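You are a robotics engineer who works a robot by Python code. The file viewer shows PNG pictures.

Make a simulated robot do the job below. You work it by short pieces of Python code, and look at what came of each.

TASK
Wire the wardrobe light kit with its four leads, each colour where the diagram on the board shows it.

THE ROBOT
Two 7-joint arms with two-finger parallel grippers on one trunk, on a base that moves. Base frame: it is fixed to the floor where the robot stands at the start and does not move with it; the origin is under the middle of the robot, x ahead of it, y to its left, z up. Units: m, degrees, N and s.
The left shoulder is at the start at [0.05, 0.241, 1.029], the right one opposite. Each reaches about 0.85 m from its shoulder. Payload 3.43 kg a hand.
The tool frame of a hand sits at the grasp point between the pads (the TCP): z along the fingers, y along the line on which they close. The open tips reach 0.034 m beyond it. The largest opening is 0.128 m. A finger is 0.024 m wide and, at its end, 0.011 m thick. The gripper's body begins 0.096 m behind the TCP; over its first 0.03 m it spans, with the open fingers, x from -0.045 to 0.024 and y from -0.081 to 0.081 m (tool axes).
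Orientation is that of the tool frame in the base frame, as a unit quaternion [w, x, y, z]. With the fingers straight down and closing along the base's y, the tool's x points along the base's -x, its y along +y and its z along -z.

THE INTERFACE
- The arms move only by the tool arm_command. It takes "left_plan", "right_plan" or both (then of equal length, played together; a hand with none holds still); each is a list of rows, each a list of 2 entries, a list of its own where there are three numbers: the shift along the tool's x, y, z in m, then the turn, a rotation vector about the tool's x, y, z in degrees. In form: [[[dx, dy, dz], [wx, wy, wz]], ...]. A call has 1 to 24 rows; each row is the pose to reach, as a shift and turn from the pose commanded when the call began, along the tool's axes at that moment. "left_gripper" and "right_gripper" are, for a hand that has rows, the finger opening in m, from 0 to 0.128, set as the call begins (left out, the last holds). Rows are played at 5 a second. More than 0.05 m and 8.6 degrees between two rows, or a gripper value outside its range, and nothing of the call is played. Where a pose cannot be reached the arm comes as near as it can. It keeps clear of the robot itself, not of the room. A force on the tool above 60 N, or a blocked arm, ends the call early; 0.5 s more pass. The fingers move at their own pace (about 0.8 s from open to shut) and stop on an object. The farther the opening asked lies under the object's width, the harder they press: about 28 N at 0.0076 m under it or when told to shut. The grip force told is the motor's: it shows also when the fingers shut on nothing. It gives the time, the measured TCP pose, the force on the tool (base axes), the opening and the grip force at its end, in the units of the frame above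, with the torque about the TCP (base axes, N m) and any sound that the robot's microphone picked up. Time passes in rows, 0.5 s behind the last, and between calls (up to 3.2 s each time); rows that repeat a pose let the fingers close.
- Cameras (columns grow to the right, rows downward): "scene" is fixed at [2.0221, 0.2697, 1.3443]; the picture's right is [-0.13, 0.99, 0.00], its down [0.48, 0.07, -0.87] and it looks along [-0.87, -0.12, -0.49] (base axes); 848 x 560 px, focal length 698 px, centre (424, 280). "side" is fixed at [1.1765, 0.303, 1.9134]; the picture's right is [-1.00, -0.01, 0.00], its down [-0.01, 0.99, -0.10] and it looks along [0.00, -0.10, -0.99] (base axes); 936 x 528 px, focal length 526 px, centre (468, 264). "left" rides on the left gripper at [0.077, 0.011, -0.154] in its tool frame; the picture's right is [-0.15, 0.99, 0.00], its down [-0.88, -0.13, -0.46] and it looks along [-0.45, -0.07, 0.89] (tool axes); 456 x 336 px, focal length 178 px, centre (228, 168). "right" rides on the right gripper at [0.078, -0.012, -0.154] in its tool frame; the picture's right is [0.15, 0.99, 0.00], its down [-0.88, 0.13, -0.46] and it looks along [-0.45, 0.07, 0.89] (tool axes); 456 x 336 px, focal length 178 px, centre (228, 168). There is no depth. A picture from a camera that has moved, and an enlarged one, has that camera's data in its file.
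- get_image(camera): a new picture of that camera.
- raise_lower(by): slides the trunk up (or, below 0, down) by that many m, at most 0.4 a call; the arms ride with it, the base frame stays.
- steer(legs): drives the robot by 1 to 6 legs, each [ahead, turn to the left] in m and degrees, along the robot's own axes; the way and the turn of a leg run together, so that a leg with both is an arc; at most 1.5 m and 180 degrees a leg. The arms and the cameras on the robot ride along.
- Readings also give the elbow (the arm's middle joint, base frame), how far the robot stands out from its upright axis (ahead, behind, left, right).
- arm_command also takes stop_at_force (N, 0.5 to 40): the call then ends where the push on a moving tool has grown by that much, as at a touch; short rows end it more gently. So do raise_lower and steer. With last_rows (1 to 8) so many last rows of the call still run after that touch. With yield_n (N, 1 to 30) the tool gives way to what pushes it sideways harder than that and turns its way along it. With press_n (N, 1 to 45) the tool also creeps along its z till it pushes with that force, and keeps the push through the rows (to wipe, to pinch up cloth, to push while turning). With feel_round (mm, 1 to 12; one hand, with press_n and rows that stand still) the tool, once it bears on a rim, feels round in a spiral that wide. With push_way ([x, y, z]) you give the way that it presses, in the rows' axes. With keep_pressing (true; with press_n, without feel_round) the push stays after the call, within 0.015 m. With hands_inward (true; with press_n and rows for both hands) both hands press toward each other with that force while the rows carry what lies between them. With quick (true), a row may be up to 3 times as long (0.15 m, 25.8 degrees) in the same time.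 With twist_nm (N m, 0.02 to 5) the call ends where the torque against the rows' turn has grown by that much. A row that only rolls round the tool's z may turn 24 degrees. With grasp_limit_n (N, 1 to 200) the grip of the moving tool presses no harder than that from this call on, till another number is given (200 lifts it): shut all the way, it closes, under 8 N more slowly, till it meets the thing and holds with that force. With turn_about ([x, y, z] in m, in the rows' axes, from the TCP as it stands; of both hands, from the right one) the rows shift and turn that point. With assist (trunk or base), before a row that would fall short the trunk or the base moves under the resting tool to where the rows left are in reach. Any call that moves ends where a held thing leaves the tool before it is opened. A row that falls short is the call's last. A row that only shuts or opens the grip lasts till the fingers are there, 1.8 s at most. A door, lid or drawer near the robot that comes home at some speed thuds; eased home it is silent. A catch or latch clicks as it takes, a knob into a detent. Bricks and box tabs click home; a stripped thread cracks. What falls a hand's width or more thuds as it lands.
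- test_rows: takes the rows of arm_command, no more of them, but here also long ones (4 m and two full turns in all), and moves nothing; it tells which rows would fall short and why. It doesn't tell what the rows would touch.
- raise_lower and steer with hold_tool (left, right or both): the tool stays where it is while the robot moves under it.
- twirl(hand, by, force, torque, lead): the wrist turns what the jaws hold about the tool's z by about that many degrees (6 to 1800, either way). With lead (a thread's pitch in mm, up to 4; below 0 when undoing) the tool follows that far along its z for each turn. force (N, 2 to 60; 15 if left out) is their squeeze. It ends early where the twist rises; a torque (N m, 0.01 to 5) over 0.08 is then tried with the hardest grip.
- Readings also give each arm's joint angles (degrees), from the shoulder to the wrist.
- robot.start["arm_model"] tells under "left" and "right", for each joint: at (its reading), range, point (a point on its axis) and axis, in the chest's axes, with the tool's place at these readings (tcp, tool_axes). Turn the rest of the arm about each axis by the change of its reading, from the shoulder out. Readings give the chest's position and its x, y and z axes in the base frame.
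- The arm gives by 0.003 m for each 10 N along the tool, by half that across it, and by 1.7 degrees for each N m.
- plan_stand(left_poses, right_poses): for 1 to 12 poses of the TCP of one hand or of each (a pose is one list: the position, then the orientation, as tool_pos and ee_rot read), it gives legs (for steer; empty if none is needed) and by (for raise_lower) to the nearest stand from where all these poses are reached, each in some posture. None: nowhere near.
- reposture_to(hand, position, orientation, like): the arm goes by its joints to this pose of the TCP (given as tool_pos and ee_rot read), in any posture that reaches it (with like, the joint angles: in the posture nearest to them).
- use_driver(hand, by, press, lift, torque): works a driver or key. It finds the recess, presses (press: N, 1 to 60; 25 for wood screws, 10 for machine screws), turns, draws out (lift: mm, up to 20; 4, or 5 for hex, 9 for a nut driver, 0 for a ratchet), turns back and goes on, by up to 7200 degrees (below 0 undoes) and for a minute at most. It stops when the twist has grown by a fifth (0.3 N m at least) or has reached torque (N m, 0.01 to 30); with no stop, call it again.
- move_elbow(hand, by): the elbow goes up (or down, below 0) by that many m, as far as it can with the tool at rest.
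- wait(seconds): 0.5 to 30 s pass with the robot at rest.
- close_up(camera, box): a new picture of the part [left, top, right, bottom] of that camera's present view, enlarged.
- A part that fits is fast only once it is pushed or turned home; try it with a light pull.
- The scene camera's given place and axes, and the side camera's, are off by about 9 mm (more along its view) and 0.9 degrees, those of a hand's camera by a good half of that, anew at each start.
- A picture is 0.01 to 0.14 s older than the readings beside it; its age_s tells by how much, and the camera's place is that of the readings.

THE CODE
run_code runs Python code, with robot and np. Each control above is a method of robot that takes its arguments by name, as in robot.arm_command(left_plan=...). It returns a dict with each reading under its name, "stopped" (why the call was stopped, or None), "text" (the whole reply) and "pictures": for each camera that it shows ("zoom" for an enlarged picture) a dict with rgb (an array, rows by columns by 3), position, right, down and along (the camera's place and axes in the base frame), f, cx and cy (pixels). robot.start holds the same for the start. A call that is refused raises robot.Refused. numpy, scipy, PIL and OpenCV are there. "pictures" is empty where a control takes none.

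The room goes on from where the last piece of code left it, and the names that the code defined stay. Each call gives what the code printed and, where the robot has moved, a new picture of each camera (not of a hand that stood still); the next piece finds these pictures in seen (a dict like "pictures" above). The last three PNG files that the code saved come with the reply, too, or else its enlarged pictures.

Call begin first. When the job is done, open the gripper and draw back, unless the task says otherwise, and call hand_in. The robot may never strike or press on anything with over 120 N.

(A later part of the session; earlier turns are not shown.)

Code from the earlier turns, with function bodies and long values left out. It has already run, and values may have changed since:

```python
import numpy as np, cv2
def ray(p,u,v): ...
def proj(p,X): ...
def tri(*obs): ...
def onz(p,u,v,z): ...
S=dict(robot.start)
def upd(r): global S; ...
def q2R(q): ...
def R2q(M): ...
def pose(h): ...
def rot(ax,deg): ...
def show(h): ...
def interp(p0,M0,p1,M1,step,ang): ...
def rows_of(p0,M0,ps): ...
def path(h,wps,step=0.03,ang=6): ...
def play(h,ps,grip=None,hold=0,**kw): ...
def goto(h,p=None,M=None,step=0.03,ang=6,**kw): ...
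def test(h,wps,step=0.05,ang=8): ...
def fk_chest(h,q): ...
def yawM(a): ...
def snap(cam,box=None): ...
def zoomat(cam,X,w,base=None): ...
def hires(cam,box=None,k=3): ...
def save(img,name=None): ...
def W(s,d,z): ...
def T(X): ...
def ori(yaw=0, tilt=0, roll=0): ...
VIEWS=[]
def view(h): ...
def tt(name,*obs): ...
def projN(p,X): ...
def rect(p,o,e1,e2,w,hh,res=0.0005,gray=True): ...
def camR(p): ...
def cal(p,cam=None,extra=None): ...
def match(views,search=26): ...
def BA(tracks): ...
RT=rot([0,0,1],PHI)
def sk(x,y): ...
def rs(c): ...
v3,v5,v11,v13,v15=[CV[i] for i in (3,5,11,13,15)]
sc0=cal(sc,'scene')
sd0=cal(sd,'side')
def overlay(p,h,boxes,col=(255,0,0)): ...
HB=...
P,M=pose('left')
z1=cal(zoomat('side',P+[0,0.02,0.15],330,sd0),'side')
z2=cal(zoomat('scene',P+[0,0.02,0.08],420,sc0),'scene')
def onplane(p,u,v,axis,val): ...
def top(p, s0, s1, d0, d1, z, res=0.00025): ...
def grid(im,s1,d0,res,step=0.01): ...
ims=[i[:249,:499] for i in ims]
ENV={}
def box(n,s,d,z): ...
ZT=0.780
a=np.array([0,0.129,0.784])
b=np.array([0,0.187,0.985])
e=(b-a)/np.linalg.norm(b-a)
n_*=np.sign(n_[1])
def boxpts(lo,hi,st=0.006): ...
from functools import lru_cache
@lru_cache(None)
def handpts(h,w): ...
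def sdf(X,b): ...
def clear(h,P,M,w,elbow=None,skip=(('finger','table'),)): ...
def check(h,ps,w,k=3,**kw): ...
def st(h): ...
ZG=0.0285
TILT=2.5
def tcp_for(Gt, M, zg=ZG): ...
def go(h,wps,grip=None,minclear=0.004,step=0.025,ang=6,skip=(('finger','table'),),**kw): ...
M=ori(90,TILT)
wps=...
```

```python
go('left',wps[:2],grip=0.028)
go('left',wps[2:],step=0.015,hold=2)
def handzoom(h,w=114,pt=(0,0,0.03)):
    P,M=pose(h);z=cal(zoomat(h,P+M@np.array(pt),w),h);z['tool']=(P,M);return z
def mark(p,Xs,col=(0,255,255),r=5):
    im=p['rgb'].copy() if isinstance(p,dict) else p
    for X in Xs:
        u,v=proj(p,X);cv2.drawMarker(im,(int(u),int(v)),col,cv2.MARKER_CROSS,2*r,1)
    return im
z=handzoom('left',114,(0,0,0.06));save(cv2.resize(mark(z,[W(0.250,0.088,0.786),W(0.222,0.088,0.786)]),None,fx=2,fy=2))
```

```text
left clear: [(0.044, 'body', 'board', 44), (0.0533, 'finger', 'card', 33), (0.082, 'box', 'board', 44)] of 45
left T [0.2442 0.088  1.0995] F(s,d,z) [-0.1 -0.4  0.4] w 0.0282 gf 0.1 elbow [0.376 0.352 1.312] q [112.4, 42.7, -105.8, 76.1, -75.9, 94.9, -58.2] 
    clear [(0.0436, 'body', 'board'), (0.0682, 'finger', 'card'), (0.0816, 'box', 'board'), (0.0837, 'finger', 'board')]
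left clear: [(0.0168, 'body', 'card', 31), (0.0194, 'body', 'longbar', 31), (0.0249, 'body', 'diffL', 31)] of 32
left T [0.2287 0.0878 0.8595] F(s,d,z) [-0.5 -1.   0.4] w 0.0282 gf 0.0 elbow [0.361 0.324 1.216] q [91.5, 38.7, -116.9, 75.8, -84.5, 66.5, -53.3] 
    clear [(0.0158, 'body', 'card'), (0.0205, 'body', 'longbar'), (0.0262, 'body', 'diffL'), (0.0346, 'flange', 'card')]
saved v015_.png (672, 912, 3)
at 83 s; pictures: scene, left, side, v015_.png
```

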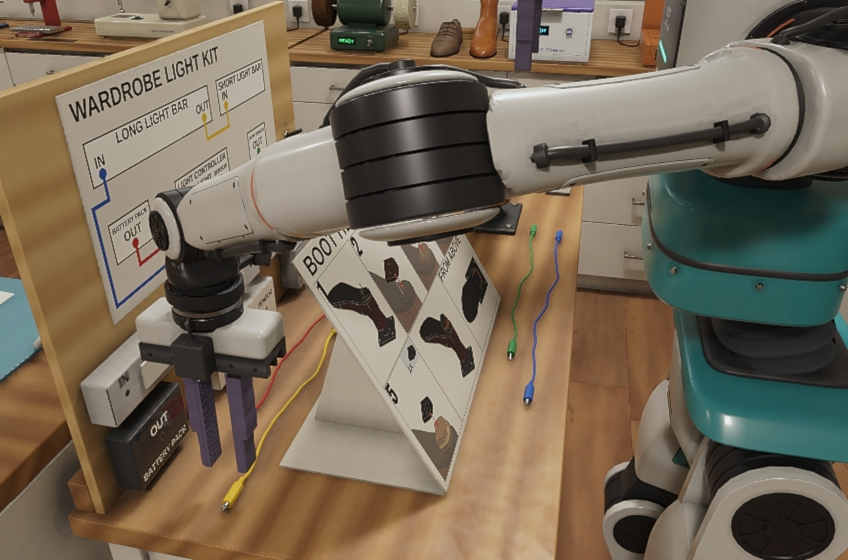

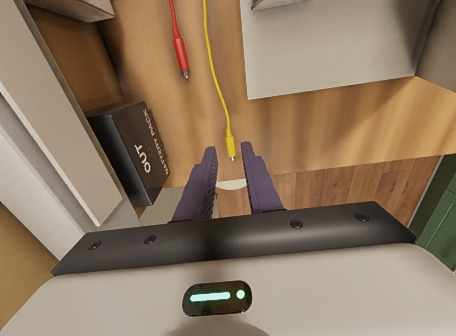

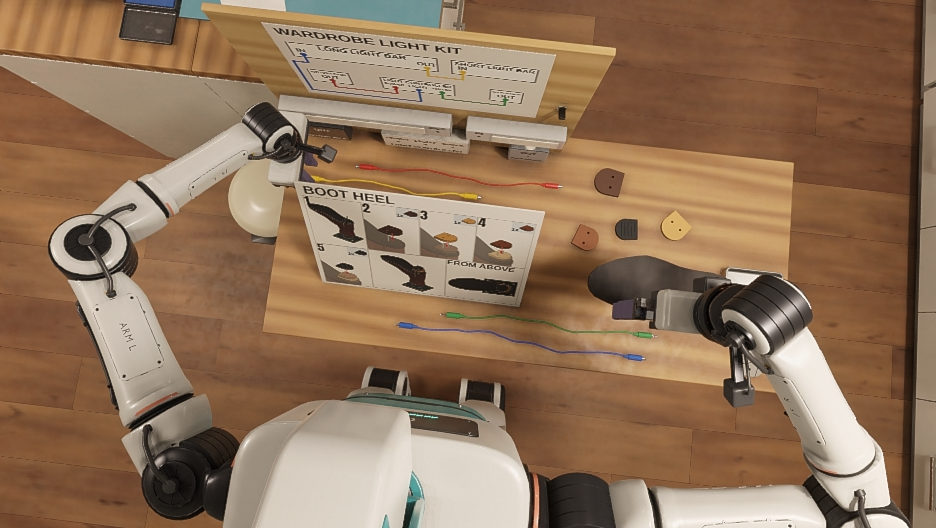

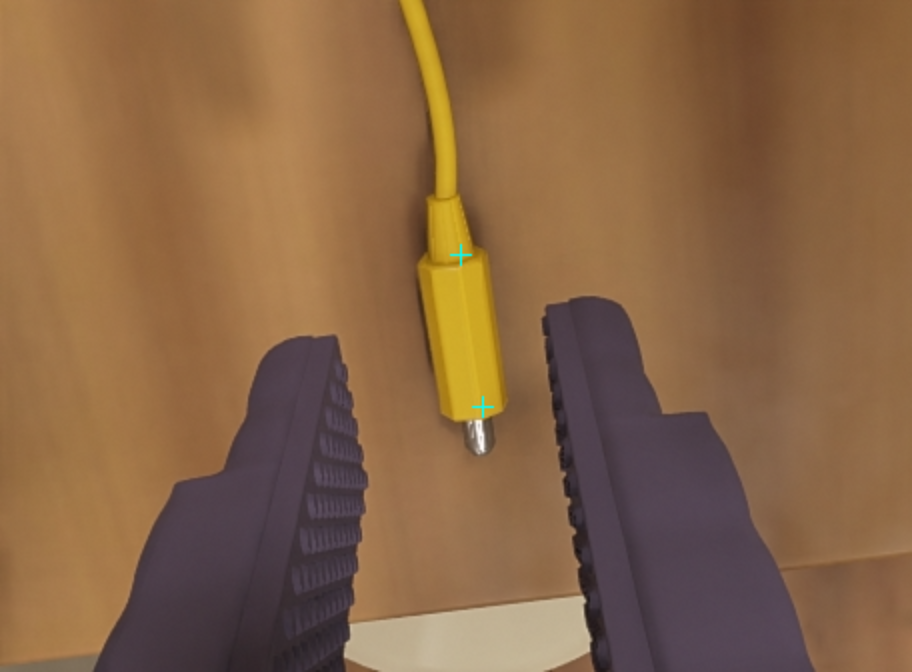

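```python
r=go('left',[(tcp_for((0.2305,0.0875,0.792),M),M)],step=0.012,hold=1)
r=go('left',[(tcp_for((0.2305,0.0875,0.782),M),M)],step=0.001,stop_at_force=3)
print(r['text'][:600])
P,Mm=pose('left');print('tip z',(P+0.034*Mm[:,2])[2])
z=handzoom('left',114);save(cv2.resize(z['rgb'],None,fx=2,fy=2))
```

```text
left clear: [(0.0105, 'body', 'diffL', 4), (0.0145, 'body', 'longbar', 4), (0.018, 'body', 'card', 0)] of 5
left T [0.2311 0.0883 0.8213] F(s,d,z) [ 0.2  0.  -0.4] w 0.0282 gf 0.1 elbow [0.351 0.319 1.192] q [86.7, 36.6, -116.9, 71.4, -85.0, 63.3, -54.7] 
    clear [(0.0108, 'body', 'diffL'), (0.0148, 'body', 'longbar'), (0.0305, 'wrist', 'card'), (0.0313, 'body', 'card')]
left clear: [(0.0105, 'body', 'diffL', 1), (0.0145, 'body', 'longbar', 1), (0.0282, 'wrist', 'card', 1)] of 2
STOPPED: stopped in row 11 (left hand): the force on the tool changed by as much as was asked; the commanded pose now lies on the row's line, as far along as the tool got
left T [0.2278 0.0872 0.8147] F(s,d,z) [0.5 1.1 0.5] w 0.028 gf 0.1 elbow [0.346 0.318 1.194] q [85.9, 36.1, -116.9, 70.6, -85.2, 62.8, -55.2] stopped in row 11 (left hand): the force on the tool changed by as much as was asked; the commanded pose now lies on the row's line, as far along as the tool got
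    clear [(0.0099, 'body', 'diffL'), (0.0138, 'body', 'longbar'), (0.0284, 'wrist', 'card'), (0.0317, 'forearm', 'card')]
t: 87.2
left_tool_pos: [1.507, 0.0085, 0.8147]
left_ee_rot: [0.022, 0.053, 0.998, 0.0]
left_contact_force: [0.6, 1.0, 0.5]
left_torque: [0.0, 0.0, 0.04]
left_grip_width: 0.028
left_finger_force: 0.1
left_joint angles: [85.9, 36.1, -116.9, 70.6, -85.2, 62.8, -55.2]
left_elbow: [1.648, 0.2258, 1.1935]
right_tool_pos: [0.8863, 0.2998, 1.148]
right_ee_rot: [0.001, 0.741, 0.672, 0.002]
right_contact_force: [-0.4, 0.3, 0.9]
right_torque: [0.0, 0.01, 0.03]
right_grip_width: 0.128
right_finger_force: 0.1
right_joint angles: [125.8, 79.2, -95.1, 120.4, -67.7, 112.1, -135.5]
right_elbow: [0.7266, 0.5221
tip z 0.7807329351534128
saved v016_.png (672, 912, 3)
at 87 s; pictures: scene, left, side, v016_.png
```

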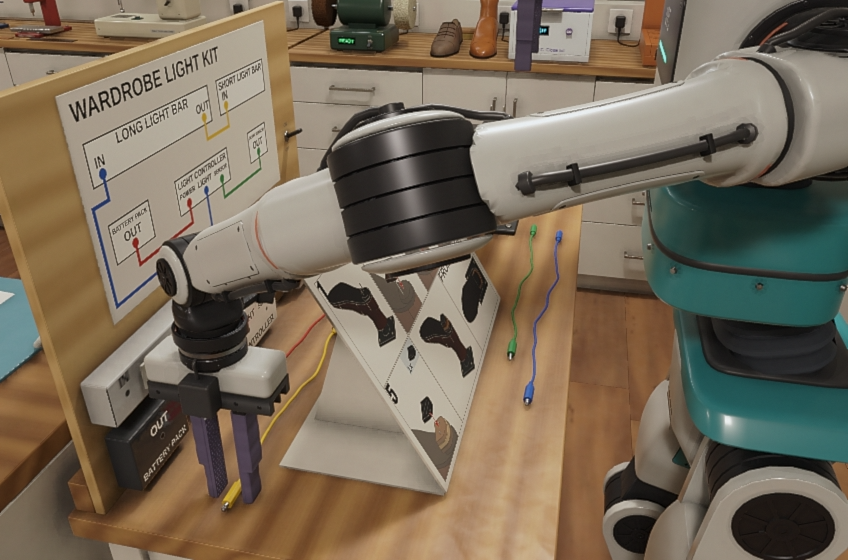

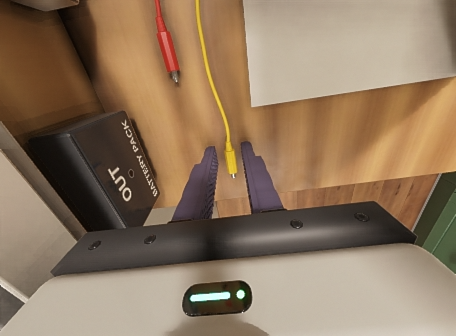

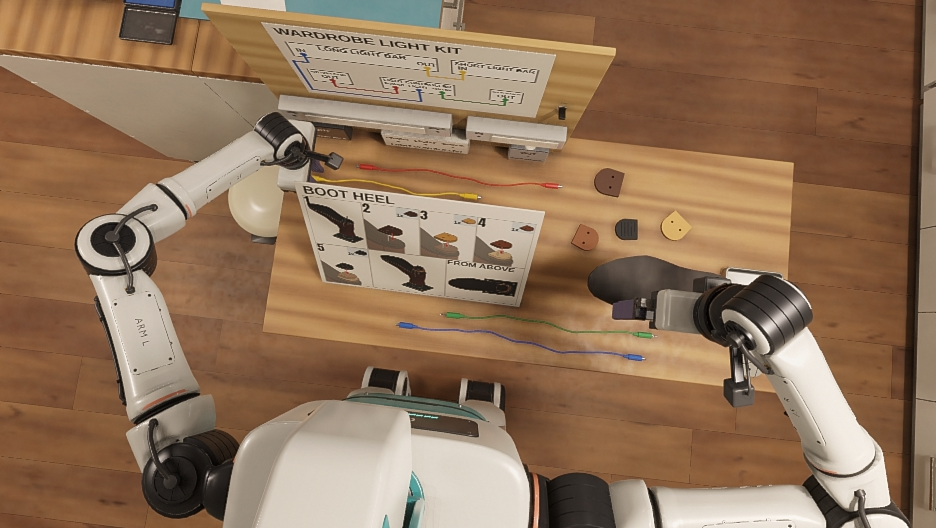

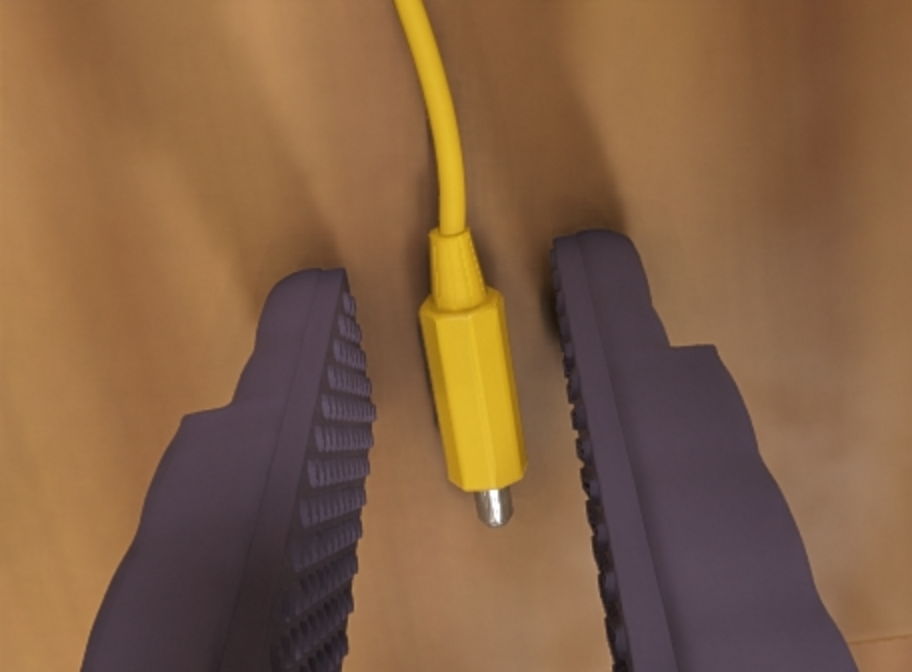

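```python
def rel(h,dT,n=1,hold=1,grip=None,rv=(0,0,0),**kw):
    # shift given in the board frame, relative to the commanded pose
    P,M=pose(h);v=M.T@(RT@np.array(dT,float));w=M.T@(RT@np.array(rv,float))
    rows=[[[float(a) for a in v*i/n],[float(a) for a in w*i/n]] for i in list(range(1,n+1))+[n]*hold]
    a={h+'_plan':rows}
    if grip is not None:a[h+'_gripper']=float(grip)
    r=upd(robot.arm_command(**a,**kw))
    snd=[l for l in r['text'].split('\n') if 'sound' in l.lower() or 'heard' in l.lower()]
    if snd: print(snd)
    return r
rel('left',(0,0,0.0005))
r=rel('left',(0,0,0),hold=4,grip=0.0);st('left')
z1=handzoom('left',90)
r=rel('left',(0.005,0,0.05),n=4);st('left')
z2=handzoom('left',90)
P,Mm=pose('left');z3=cal(zoomat('scene',P+0.03*Mm[:,2],142,sc0),'scene')
save(np.hstack([z1['rgb'],z2['rgb']]));save(z3)
```

```text
left T [0.2277 0.0874 0.8148] F(s,d,z) [ 0.7  0.1 -0.1] w 0.011 gf 27.7 elbow [0.35  0.319 1.194] q [86.0, 36.4, -117.1, 71.4, -85.8, 62.3, -54.5] 
    clear [(0.0111, 'body', 'diffL'), (0.015, 'body', 'longbar'), (0.0261, 'wrist', 'card'), (0.0304, 'forearm', 'card')]
left T [0.2332 0.0863 0.8647] F(s,d,z) [-0.5 -0.3  0.4] w 0.011 gf 28.2 elbow [0.363 0.324 1.217] q [91.4, 39.4, -115.6, 75.7, -84.6, 67.8, -54.5] 
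    clear [(0.0206, 'body', 'card'), (0.0229, 'body', 'longbar'), (0.03, 'body', 'diffL'), (0.0377, 'cam', 'card')]
saved v017_.png (336, 912, 3)
saved v018_.png (560, 848, 3)
at 90 s; pictures: scene, left, side, v017_.png, v018_.png
```

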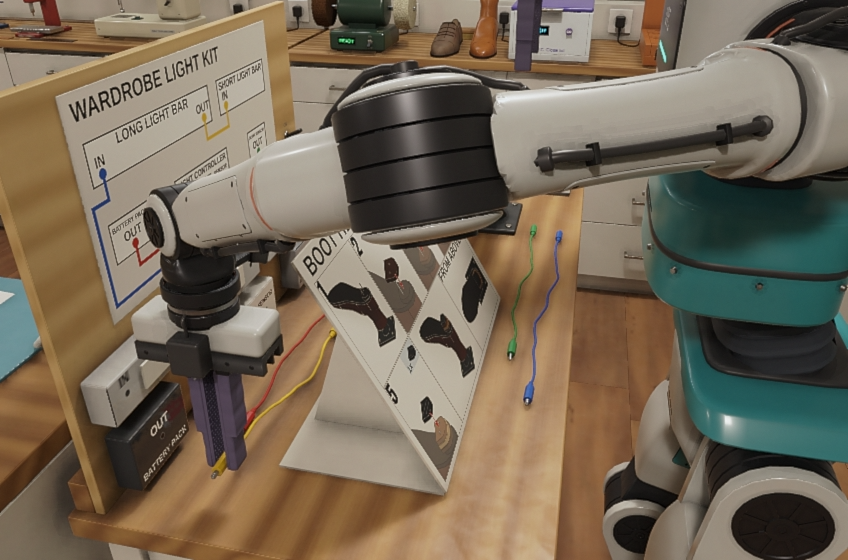

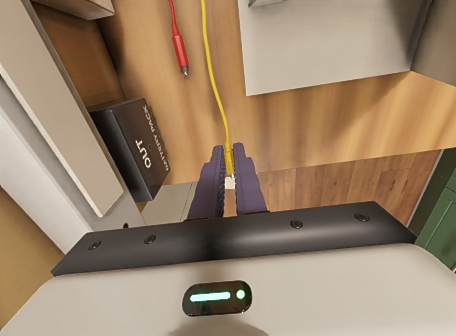

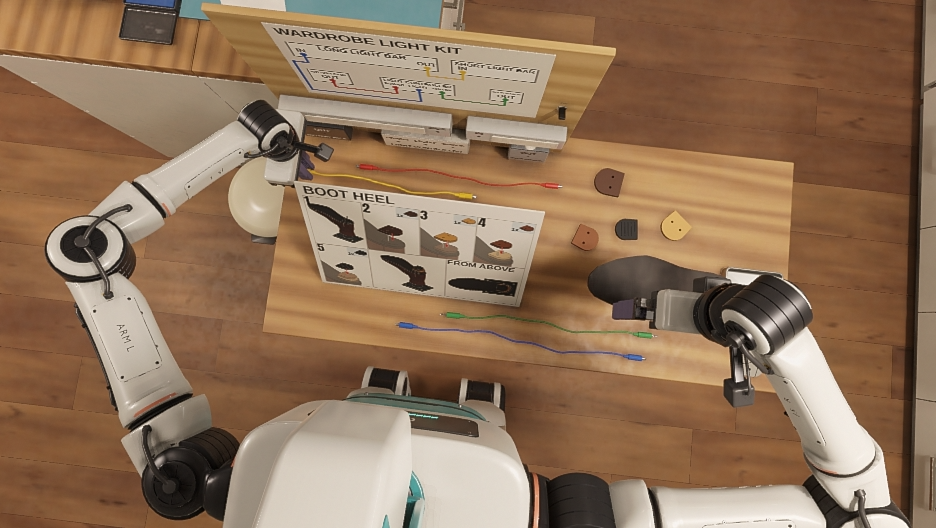

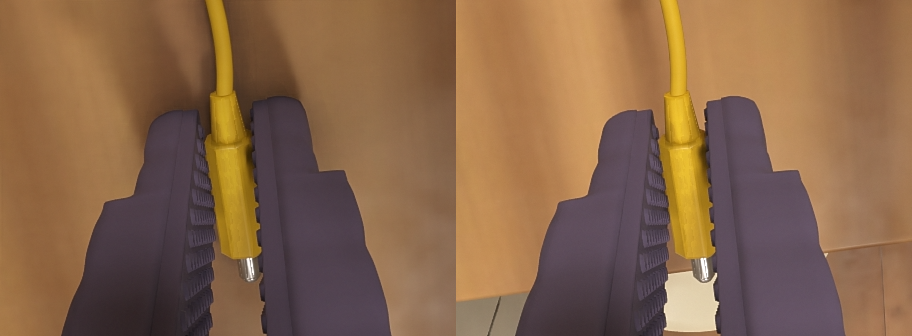

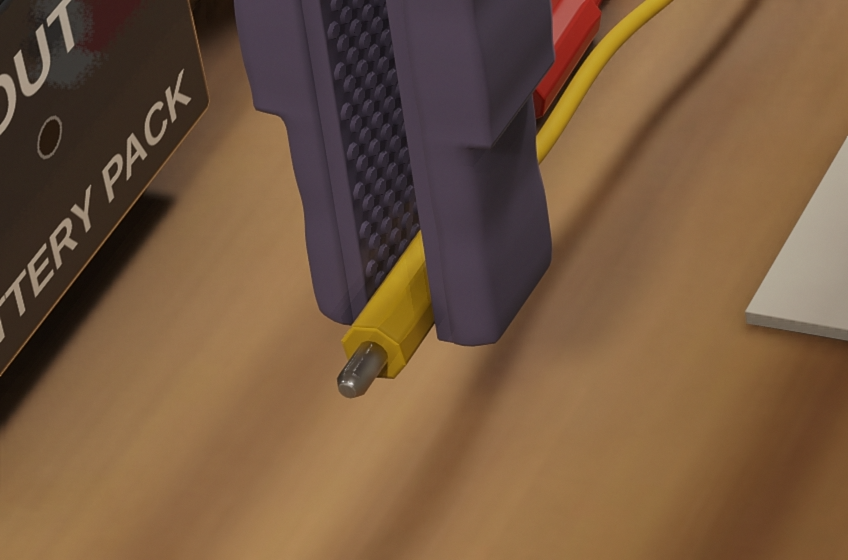

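```python
X,e=tri((z3,350,387),(z2,247,278));P,Mm=pose('left');print('tip in tool',Mm.T@(X-P),e)
X,e=tri((z3,372,354),(z2,243,253));print('shoulder in tool',Mm.T@(X-P),e)
go('left',[(W(0.25,0.088,0.92),M),(W(0.29,0.088,1.06),M)],step=0.015)
```

```text
tip in tool [-0.0274 -0.0001  0.0296] [0.0009 0.0009]
shoulder in tool [-0.0201  0.      0.0288] [0.001 0.001]
left clear: [(0.0221, 'body', 'card', 0), (0.0288, 'body', 'longbar', 0), (0.0367, 'body', 'diffL', 0)] of 27
left T [0.2898 0.0896 1.0605] F(s,d,z) [ 0.3 -0.2  0.3] w 0.011 gf 28.2 elbow [0.396 0.364 1.295] q [111.6, 47.7, -110.6, 76.7, -77.3, 90.3, -63.4] 
    clear [(0.0459, 'body', 'board'), (0.0803, 'flange', 'board'), (0.0898, 'box', 'board'), (0.0942, 'finger', 'board')]
at 94 s; pictures: scene, left, side
```

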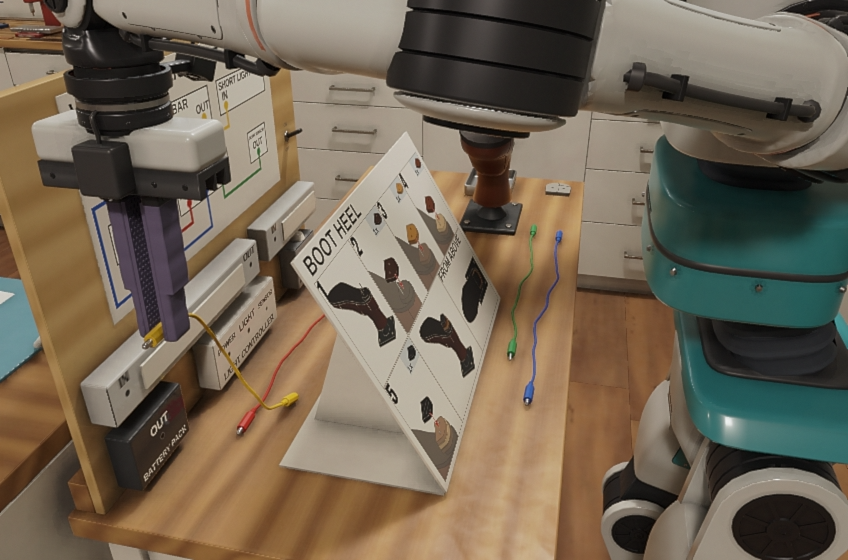

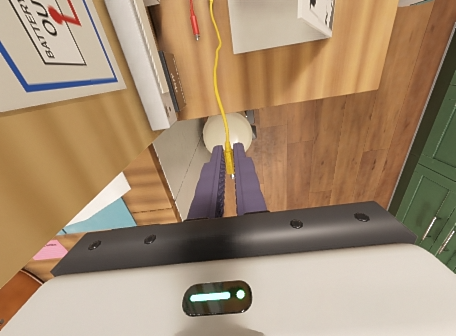

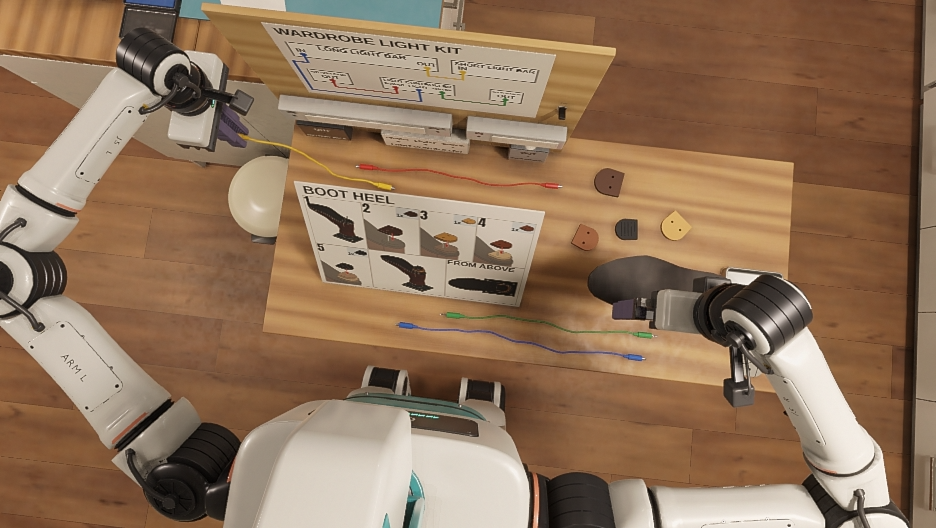

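```python
M2=ori(90,12)
wps=[(W(0.36,0.10,1.17),M2)];test('left',wps)
go('left',wps,step=0.012,hold=4)
```

```text
every row is in reach
left clear: [(0.0465, 'body', 'board', 0), (0.0821, 'flange', 'board', 0), (0.0915, 'box', 'board', 0)] of 17
left T [0.361  0.0999 1.1709] F(s,d,z) [-0.1 -0.7 -1.3] w 0.011 gf 28.2 elbow [0.39  0.382 1.337] q [123.1, 46.3, -112.0, 68.2, -82.0, 104.9, -72.6] 
    clear [(0.0861, 'body', 'board'), (0.1222, 'finger', 'board'), (0.144, 'box', 'board'), (0.1449, 'flange', 'board')]
at 97 s; pictures: scene, left, side
```

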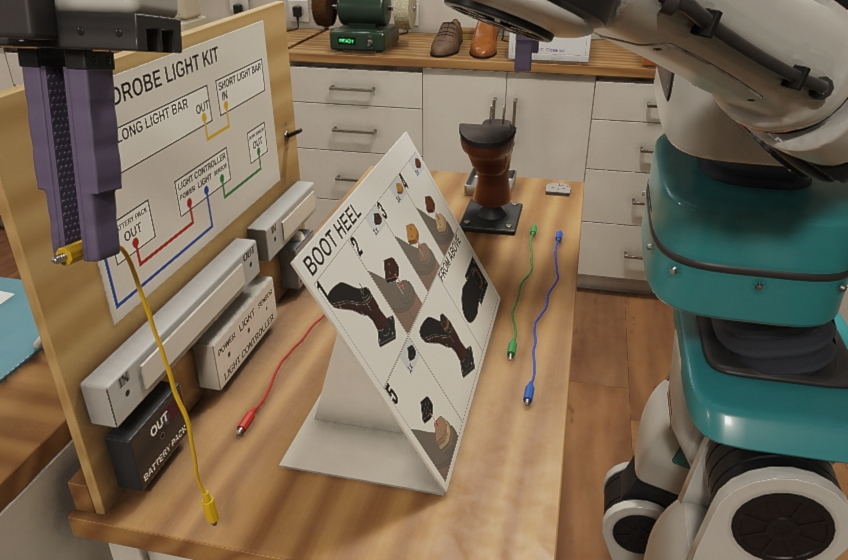

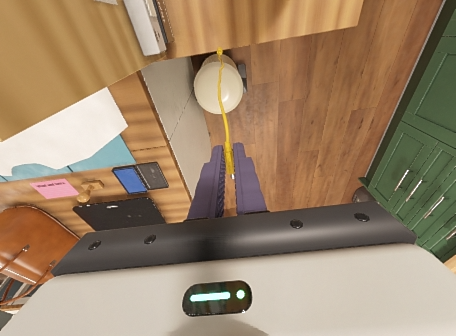

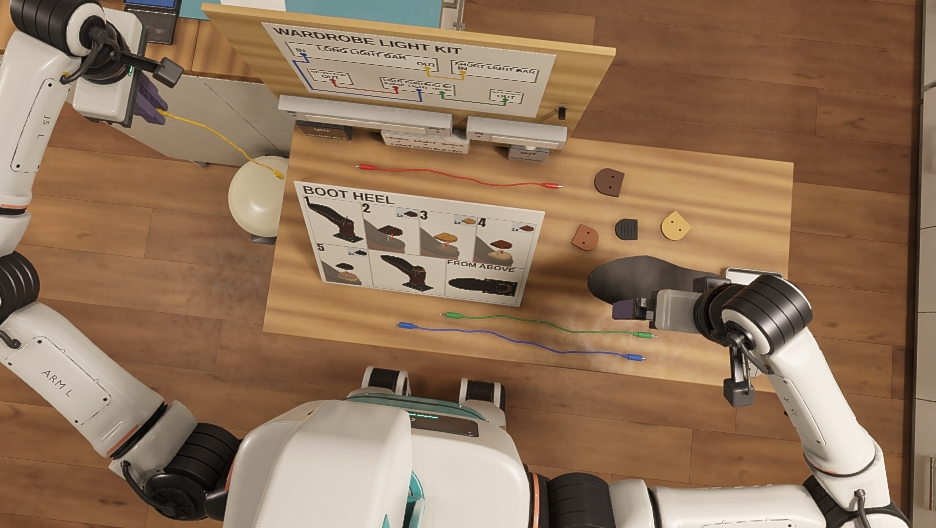

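```python
X=tt('free tip',(cal(seen['scene'],'scene'),214,524),(cal(seen['side'],'side'),284,178))
wps=[(W(0.35,0.25,1.18),M2),(W(0.25,0.35,1.18),M2),(W(0.08,0.35,1.18),M2)];test('left',wps)
```

```text
free tip T [0.2908 0.0988 0.8053] err [0.0005 0.0005]
every row is in reach
at 99 s; pictures: scene, side
```

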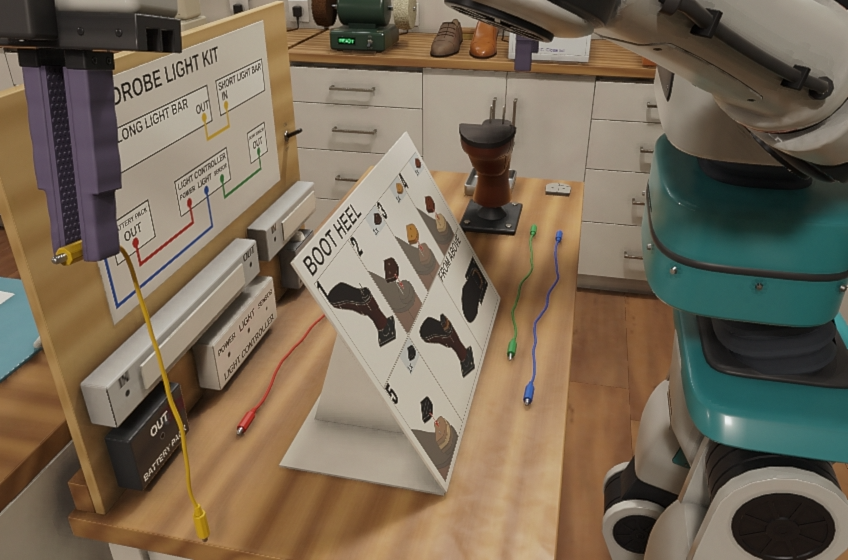

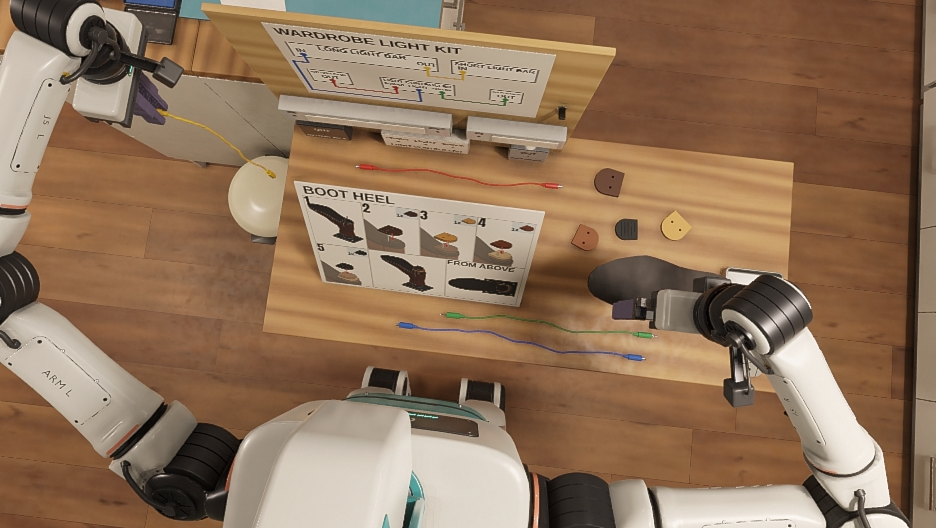

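```python
wps=[(W(0.34,0.25,1.18),M2),(W(0.27,0.35,1.18),M2),(W(0.07,0.35,1.175),M2)]
go('left',wps,step=0.02,hold=2)
upd(robot.wait(seconds=3))
```

```text
left clear: [(0.0911, 'body', 'board', 0), (0.1286, 'finger', 'board', 0), (0.1488, 'box', 'board', 0)] of 61
left T [0.0716 0.3489 1.176 ] F(s,d,z) [-0.   0.1 -0.6] w 0.0111 gf 28.2 elbow [0.319 0.4   1.437] q [141.7, 29.2, -103.1, 120.7, -45.6, 93.3, -6.9] 
    clear [(0.1972, 'finger', 'card'), (0.2075, 'finger', 'ribL'), (0.2469, 'body', 'card'), (0.2787, 'box', 'card')]
at 110 s; pictures: scene, left, side
```

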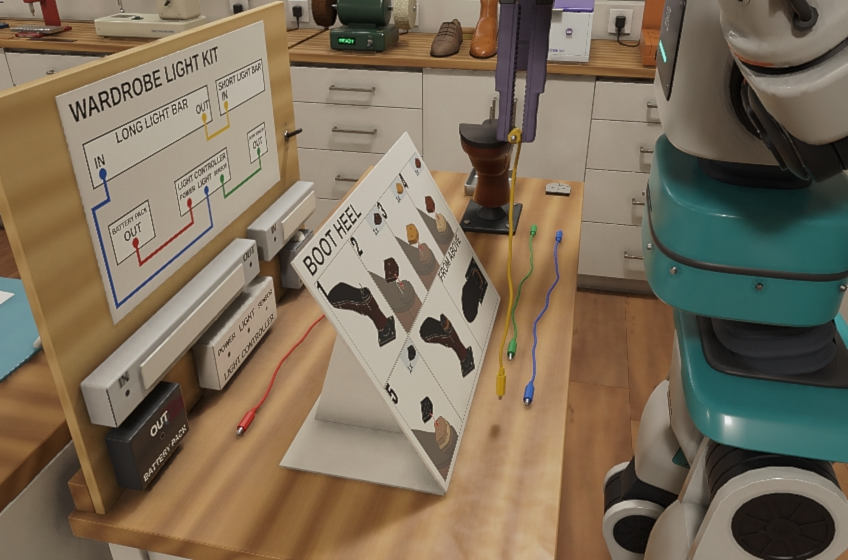

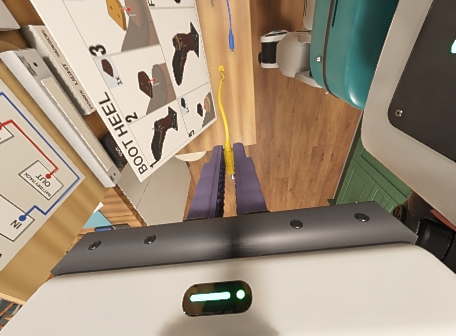

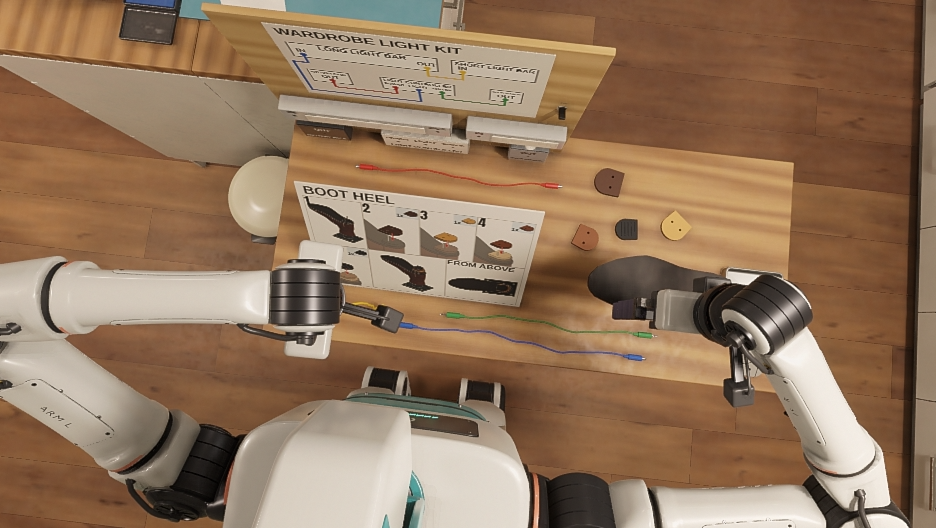

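```python
Me=ori(50,TILT)
wps=[(W(0.02,0.35,1.175),M2),(W(0.03,0.35,1.14),M2),(W(0.11,0.35,1.10),M2),(W(0.19,0.35,1.02),ori(90,8)),(W(0.25,0.33,0.94),ori(75,5)),(W(0.264,0.29,0.88),ori(60,TILT)),(tcp_for((0.266,0.255,0.80),Me),Me)]
test('left',wps);check('left',path('left',wps,0.008,3),0.011)
go('left',wps[:4],step=0.015)
```

```text
every row is in reach
left clear: [(0.0133, 'body', 'card', 69), (0.0552, 'finger', 'card', 69), (0.0583, 'flange', 'card', 69)] of 70
left clear: [(0.1198, 'finger', 'card', 38), (0.1349, 'body', 'card', 38), (0.1446, 'finger', 'ribL', 31)] of 39
left T [0.1893 0.3515 1.0188] F(s,d,z) [-0.8  0.4  0.2] w 0.0111 gf 28.2 elbow [0.435 0.43  1.326] q [130.0, 57.8, -123.6, 143.3, -78.3, 83.3, -11.5] 
    clear [(0.1204, 'finger', 'card'), (0.1358, 'body', 'card'), (0.1498, 'finger', 'ribL'), (0.1587, 'body', 'ribL')]
at 115 s; pictures: scene, left, side
```

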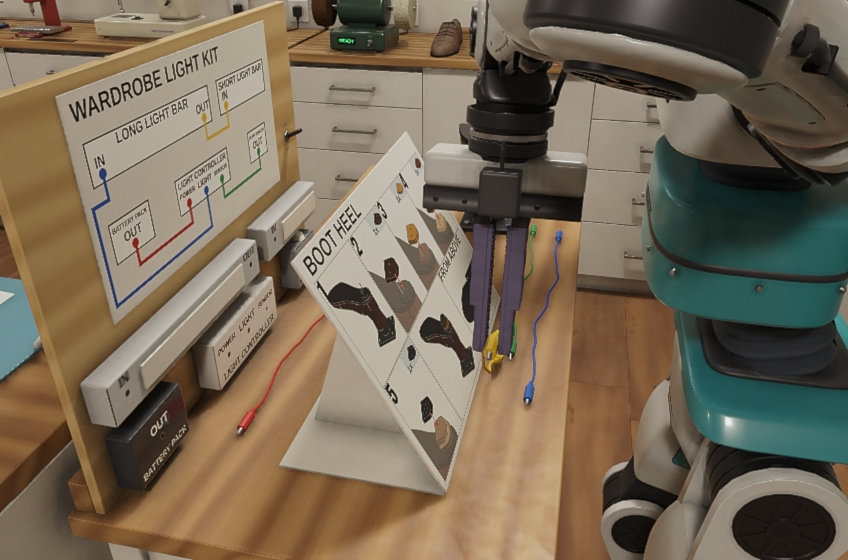

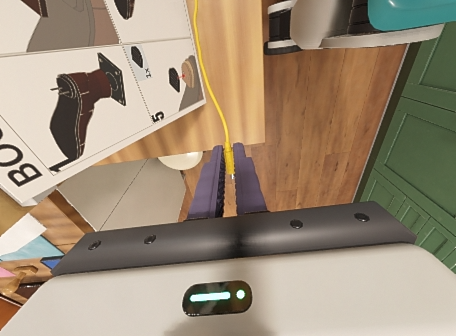

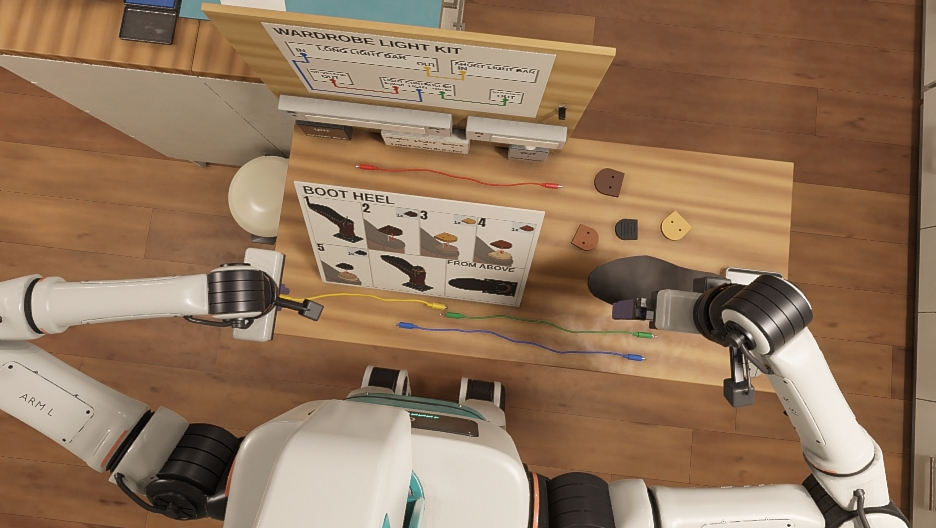

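```python
wps=[(W(0.27,0.37,0.97),ori(90,5)),(W(0.28,0.36,0.90),ori(80,TILT)),(W(0.272,0.32,0.85),ori(60,TILT))]
go('left',wps,step=0.012)
```

```text
left clear: [(0.0539, 'body', 'card', 30), (0.0713, 'finger', 'card', 30), (0.0792, 'finger', 'base', 30)] of 31
left T [0.2066 0.3527 1.0082] F(s,d,z) [ 0.9 -0.1 -0.5] w 0.0111 gf 28.1 elbow [0.45  0.45  1.307] q [129.4, 63.5, -125.9, 143.9, -81.6, 84.4, -15.3] 
    clear [(0.1175, 'finger', 'card'), (0.1308, 'body', 'card'), (0.1576, 'body', 'ribL'), (0.1586, 'finger', 'ribL')]
at 117 s; pictures: scene, left, side
```

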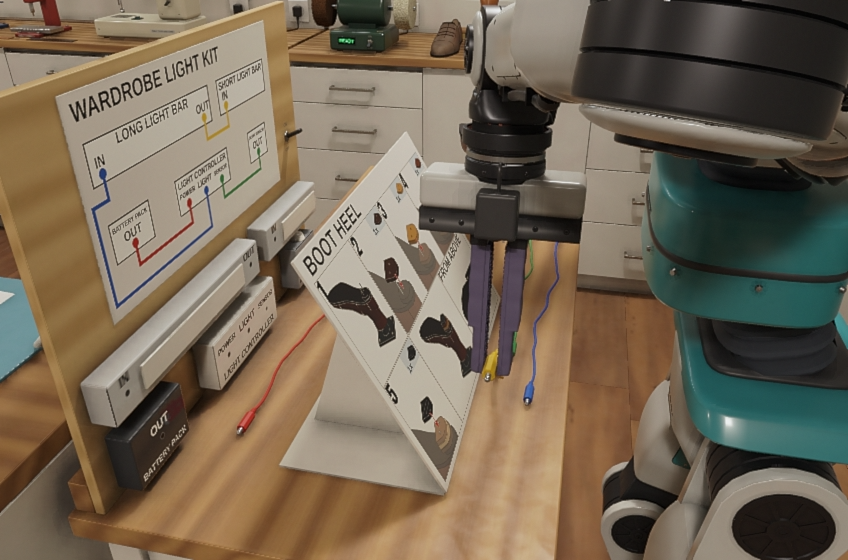

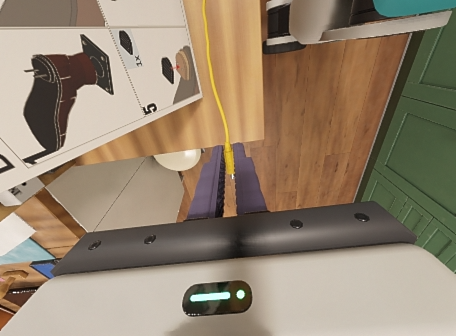

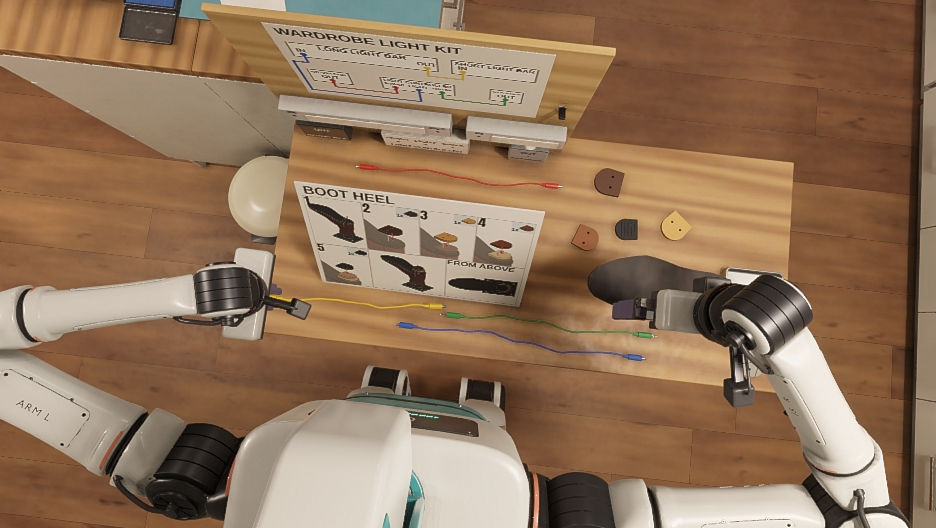

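```python
print(S['text'][:400]);print('...',S['text'][-500:])
r=upd(robot.steer(legs=[[-0.08,0]],hold_tool='left'));print(r['text'][:200]);st('left');print(T(S['chest position']))
test('left',wps+[(tcp_for((0.268,0.27,0.787),Me),Me)])
```

```text
t: 116.3
left_tool_pos: [1.5131, 0.2748, 1.0082]
left_ee_rot: [0.066, 0.05, 0.997, -0.001]
left_contact_force: [0.9, -0.2, -0.5]
left_torque: [-0.03, -0.02, 0.0]
left_grip_width: 0.0111
left_finger_force: 28.1
left_joint angles: [129.4, 63.5, -125.9, 143.9, -81.6, 84.4, -15.3]
left_elbow: [1.765, 0.3465, 1.3071]
left hand out of reach, approached as far as the arm can: row 3 (row 3: joint 4 at its
... : [-0.03, 0.0, 0.01]
right_grip_width: 0.128
right_finger_force: 0.0
right_joint angles: [126.0, 79.1, -94.9, 120.2, -67.5, 112.4, -135.4]
right_elbow: [0.7311, 0.5245, 1.2615]
left joints allow a turn about the tool's z of: [150.0, -190.0]
trunk travel left (down, up): [-0.392, 0.01]
robot x, y, heading: [1.2816, 0.5766, -96.4]
stands out: [0.369, 0.28, 0.576, 0.605]
chest position: [1.2793, 0.5778, 1.2179]
chest axes: [[-0.1108, -0.9938, 0.0001], [0.9938, -0.1108, -0.0001], [0.0001, 0.0, 1.0]]
t: 119.2
left_tool_pos: [1.5139, 0.274, 1.0094]
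left_ee_rot: [0.066, 0.052, 0.996, -0.001]
left_contact_force: [0.4, 1.0, 0.2]
left_torque: [-0.05, -0.02, 0.0]
left_grip_width: 0.0111
left_finger_forc
left T [0.2075 0.352  1.0094] F(s,d,z) [0.3 1.  0.2] w 0.0111 gf 27.7 elbow [0.431 0.493 1.311] q [123.7, 56.2, -123.4, 127.2, -81.1, 82.8, -24.7] 
    clear [(0.1176, 'finger', 'card'), (0.1309, 'body', 'card'), (0.1585, 'body', 'ribL'), (0.1587, 'finger', 'ribL')]
[-0.0556  0.708   1.2183]
every row is in reach
at 119 s; pictures: scene, right, side
```

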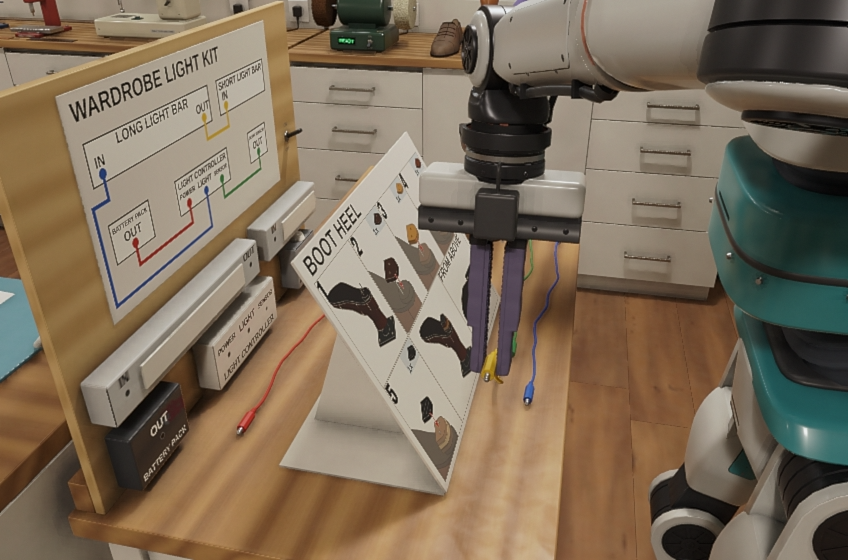

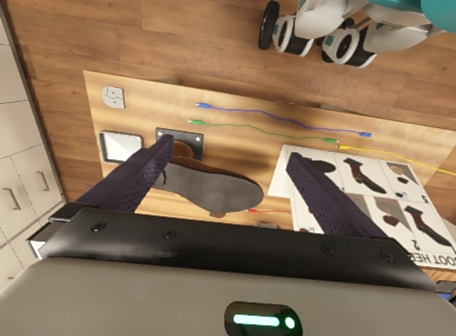

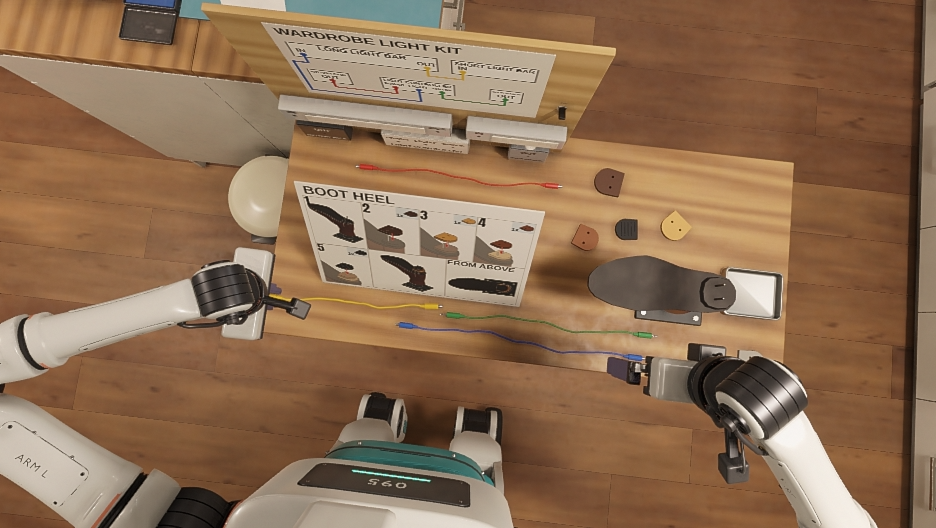

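```python
def notes(r):
    import re
    return [l for l in r['text'].split('\n') if not re.match(r'^(t:|left_|right_|trunk travel|robot x|stands out|chest |(left|right) joints allow)',l) and l.strip()]
def play(h,ps,grip=None,hold=0,**kw):
    ps=list(ps)+[ps[-1]]*hold
    while ps:
        ch,ps=ps[:24],ps[24:]
        p0,M0=pose(h)
        a={h+'_plan':rows_of(p0,M0,ch)}
        if grip is not None:a[h+'_gripper']=float(grip)
        r=upd(robot.arm_command(**a,**kw))
        nt=notes(r)
        if nt: print('NOTE',nt)
        if r['stopped'] or 'out of reach' in r['text']:
            if 'stop_at_force' not in kw: raise RuntimeError('stopped')
            break
    return r
go('left',wps+[(tcp_for((0.268,0.275,0.80),Me),Me)],step=0.012)
```

```text
left clear: [(0.0173, 'body', 'card', 34), (0.0583, 'finger', 'card', 34), (0.0671, 'finger', 'base', 34)] of 35
left T [0.2669 0.2753 0.8291] F(s,d,z) [ 1.  -0.2  0.7] w 0.0111 gf 28.1 elbow [0.434 0.476 1.218] q [94.7, 57.1, -124.7, 103.4, -98.4, 59.8, -80.9] 
    clear [(0.0167, 'body', 'card'), (0.0579, 'finger', 'card'), (0.0673, 'finger', 'base'), (0.071, 'flange', 'card')]
at 125 s; pictures: scene, left, side
```

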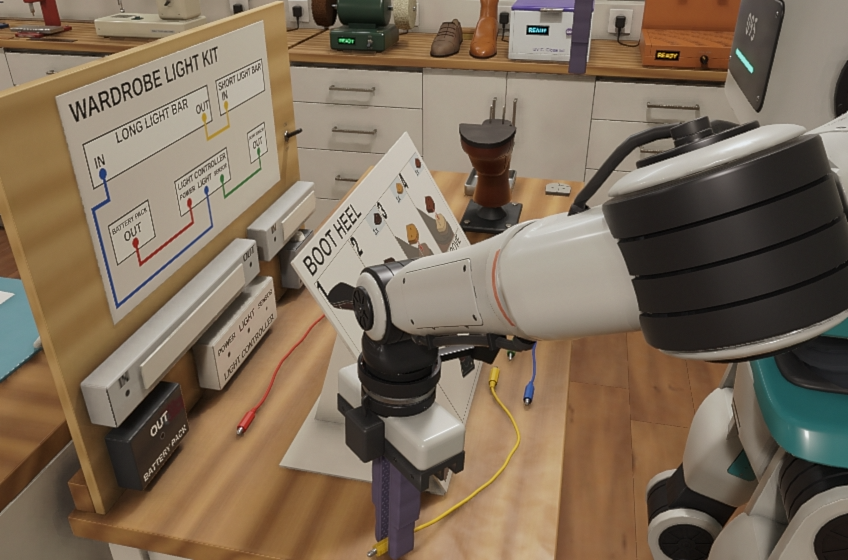

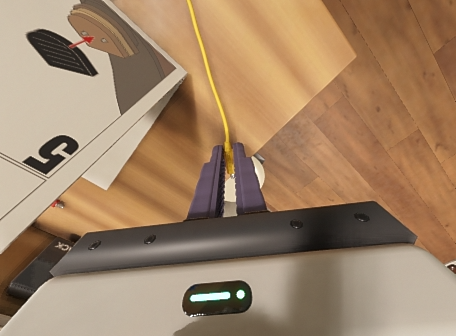

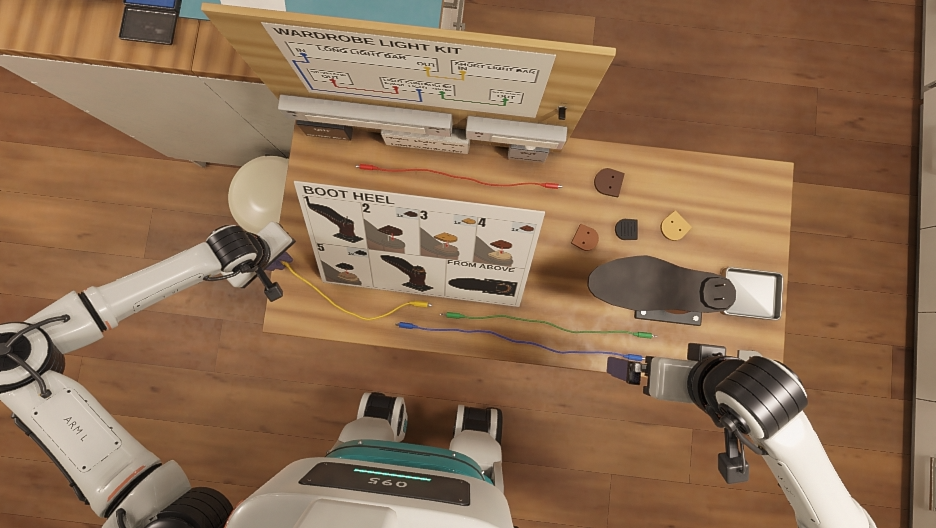

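```python
go('left',[(tcp_for((0.266,0.265,0.7868),Me),Me)],step=0.005,hold=1)
rel('left',(0,0,0),hold=3,grip=0.026)
go('left',[(W(0.268,0.266,0.87),Me),(W(0.28,0.30,1.0),Me),(W(0.26,0.36,1.13),ori(60,5))],step=0.025)
```

```text
left clear: [(0.0135, 'body', 'card', 2), (0.0554, 'finger', 'card', 2), (0.0595, 'flange', 'card', 2)] of 3
left T [0.2642 0.266  0.8156] F(s,d,z) [-0.4 -0.  -0.2] w 0.0111 gf 28.3 elbow [0.424 0.464 1.212] q [92.3, 55.0, -124.2, 99.5, -97.0, 58.1, -82.7] 
    clear [(0.0132, 'body', 'card'), (0.0549, 'finger', 'card'), (0.0596, 'flange', 'card'), (0.0631, 'finger', 'base')]
left clear: [(0.0142, 'body', 'card', 0), (0.0507, 'finger', 'card', 0), (0.0592, 'finger', 'base', 0)] of 43
left T [0.2596 0.3613 1.1279] F(s,d,z) [-0.1 -0.4  0.9] w 0.0258 gf 0.1 elbow [0.469 0.558 1.297] q [132.2, 69.8, -107.2, 123.2, -70.5, 103.5, -67.0] 
    clear [(0.1917, 'finger', 'card'), (0.2281, 'body', 'card'), (0.2284, 'finger', 'ribL'), (0.2562, 'box', 'card')]
at 131 s; pictures: scene, left, side
```

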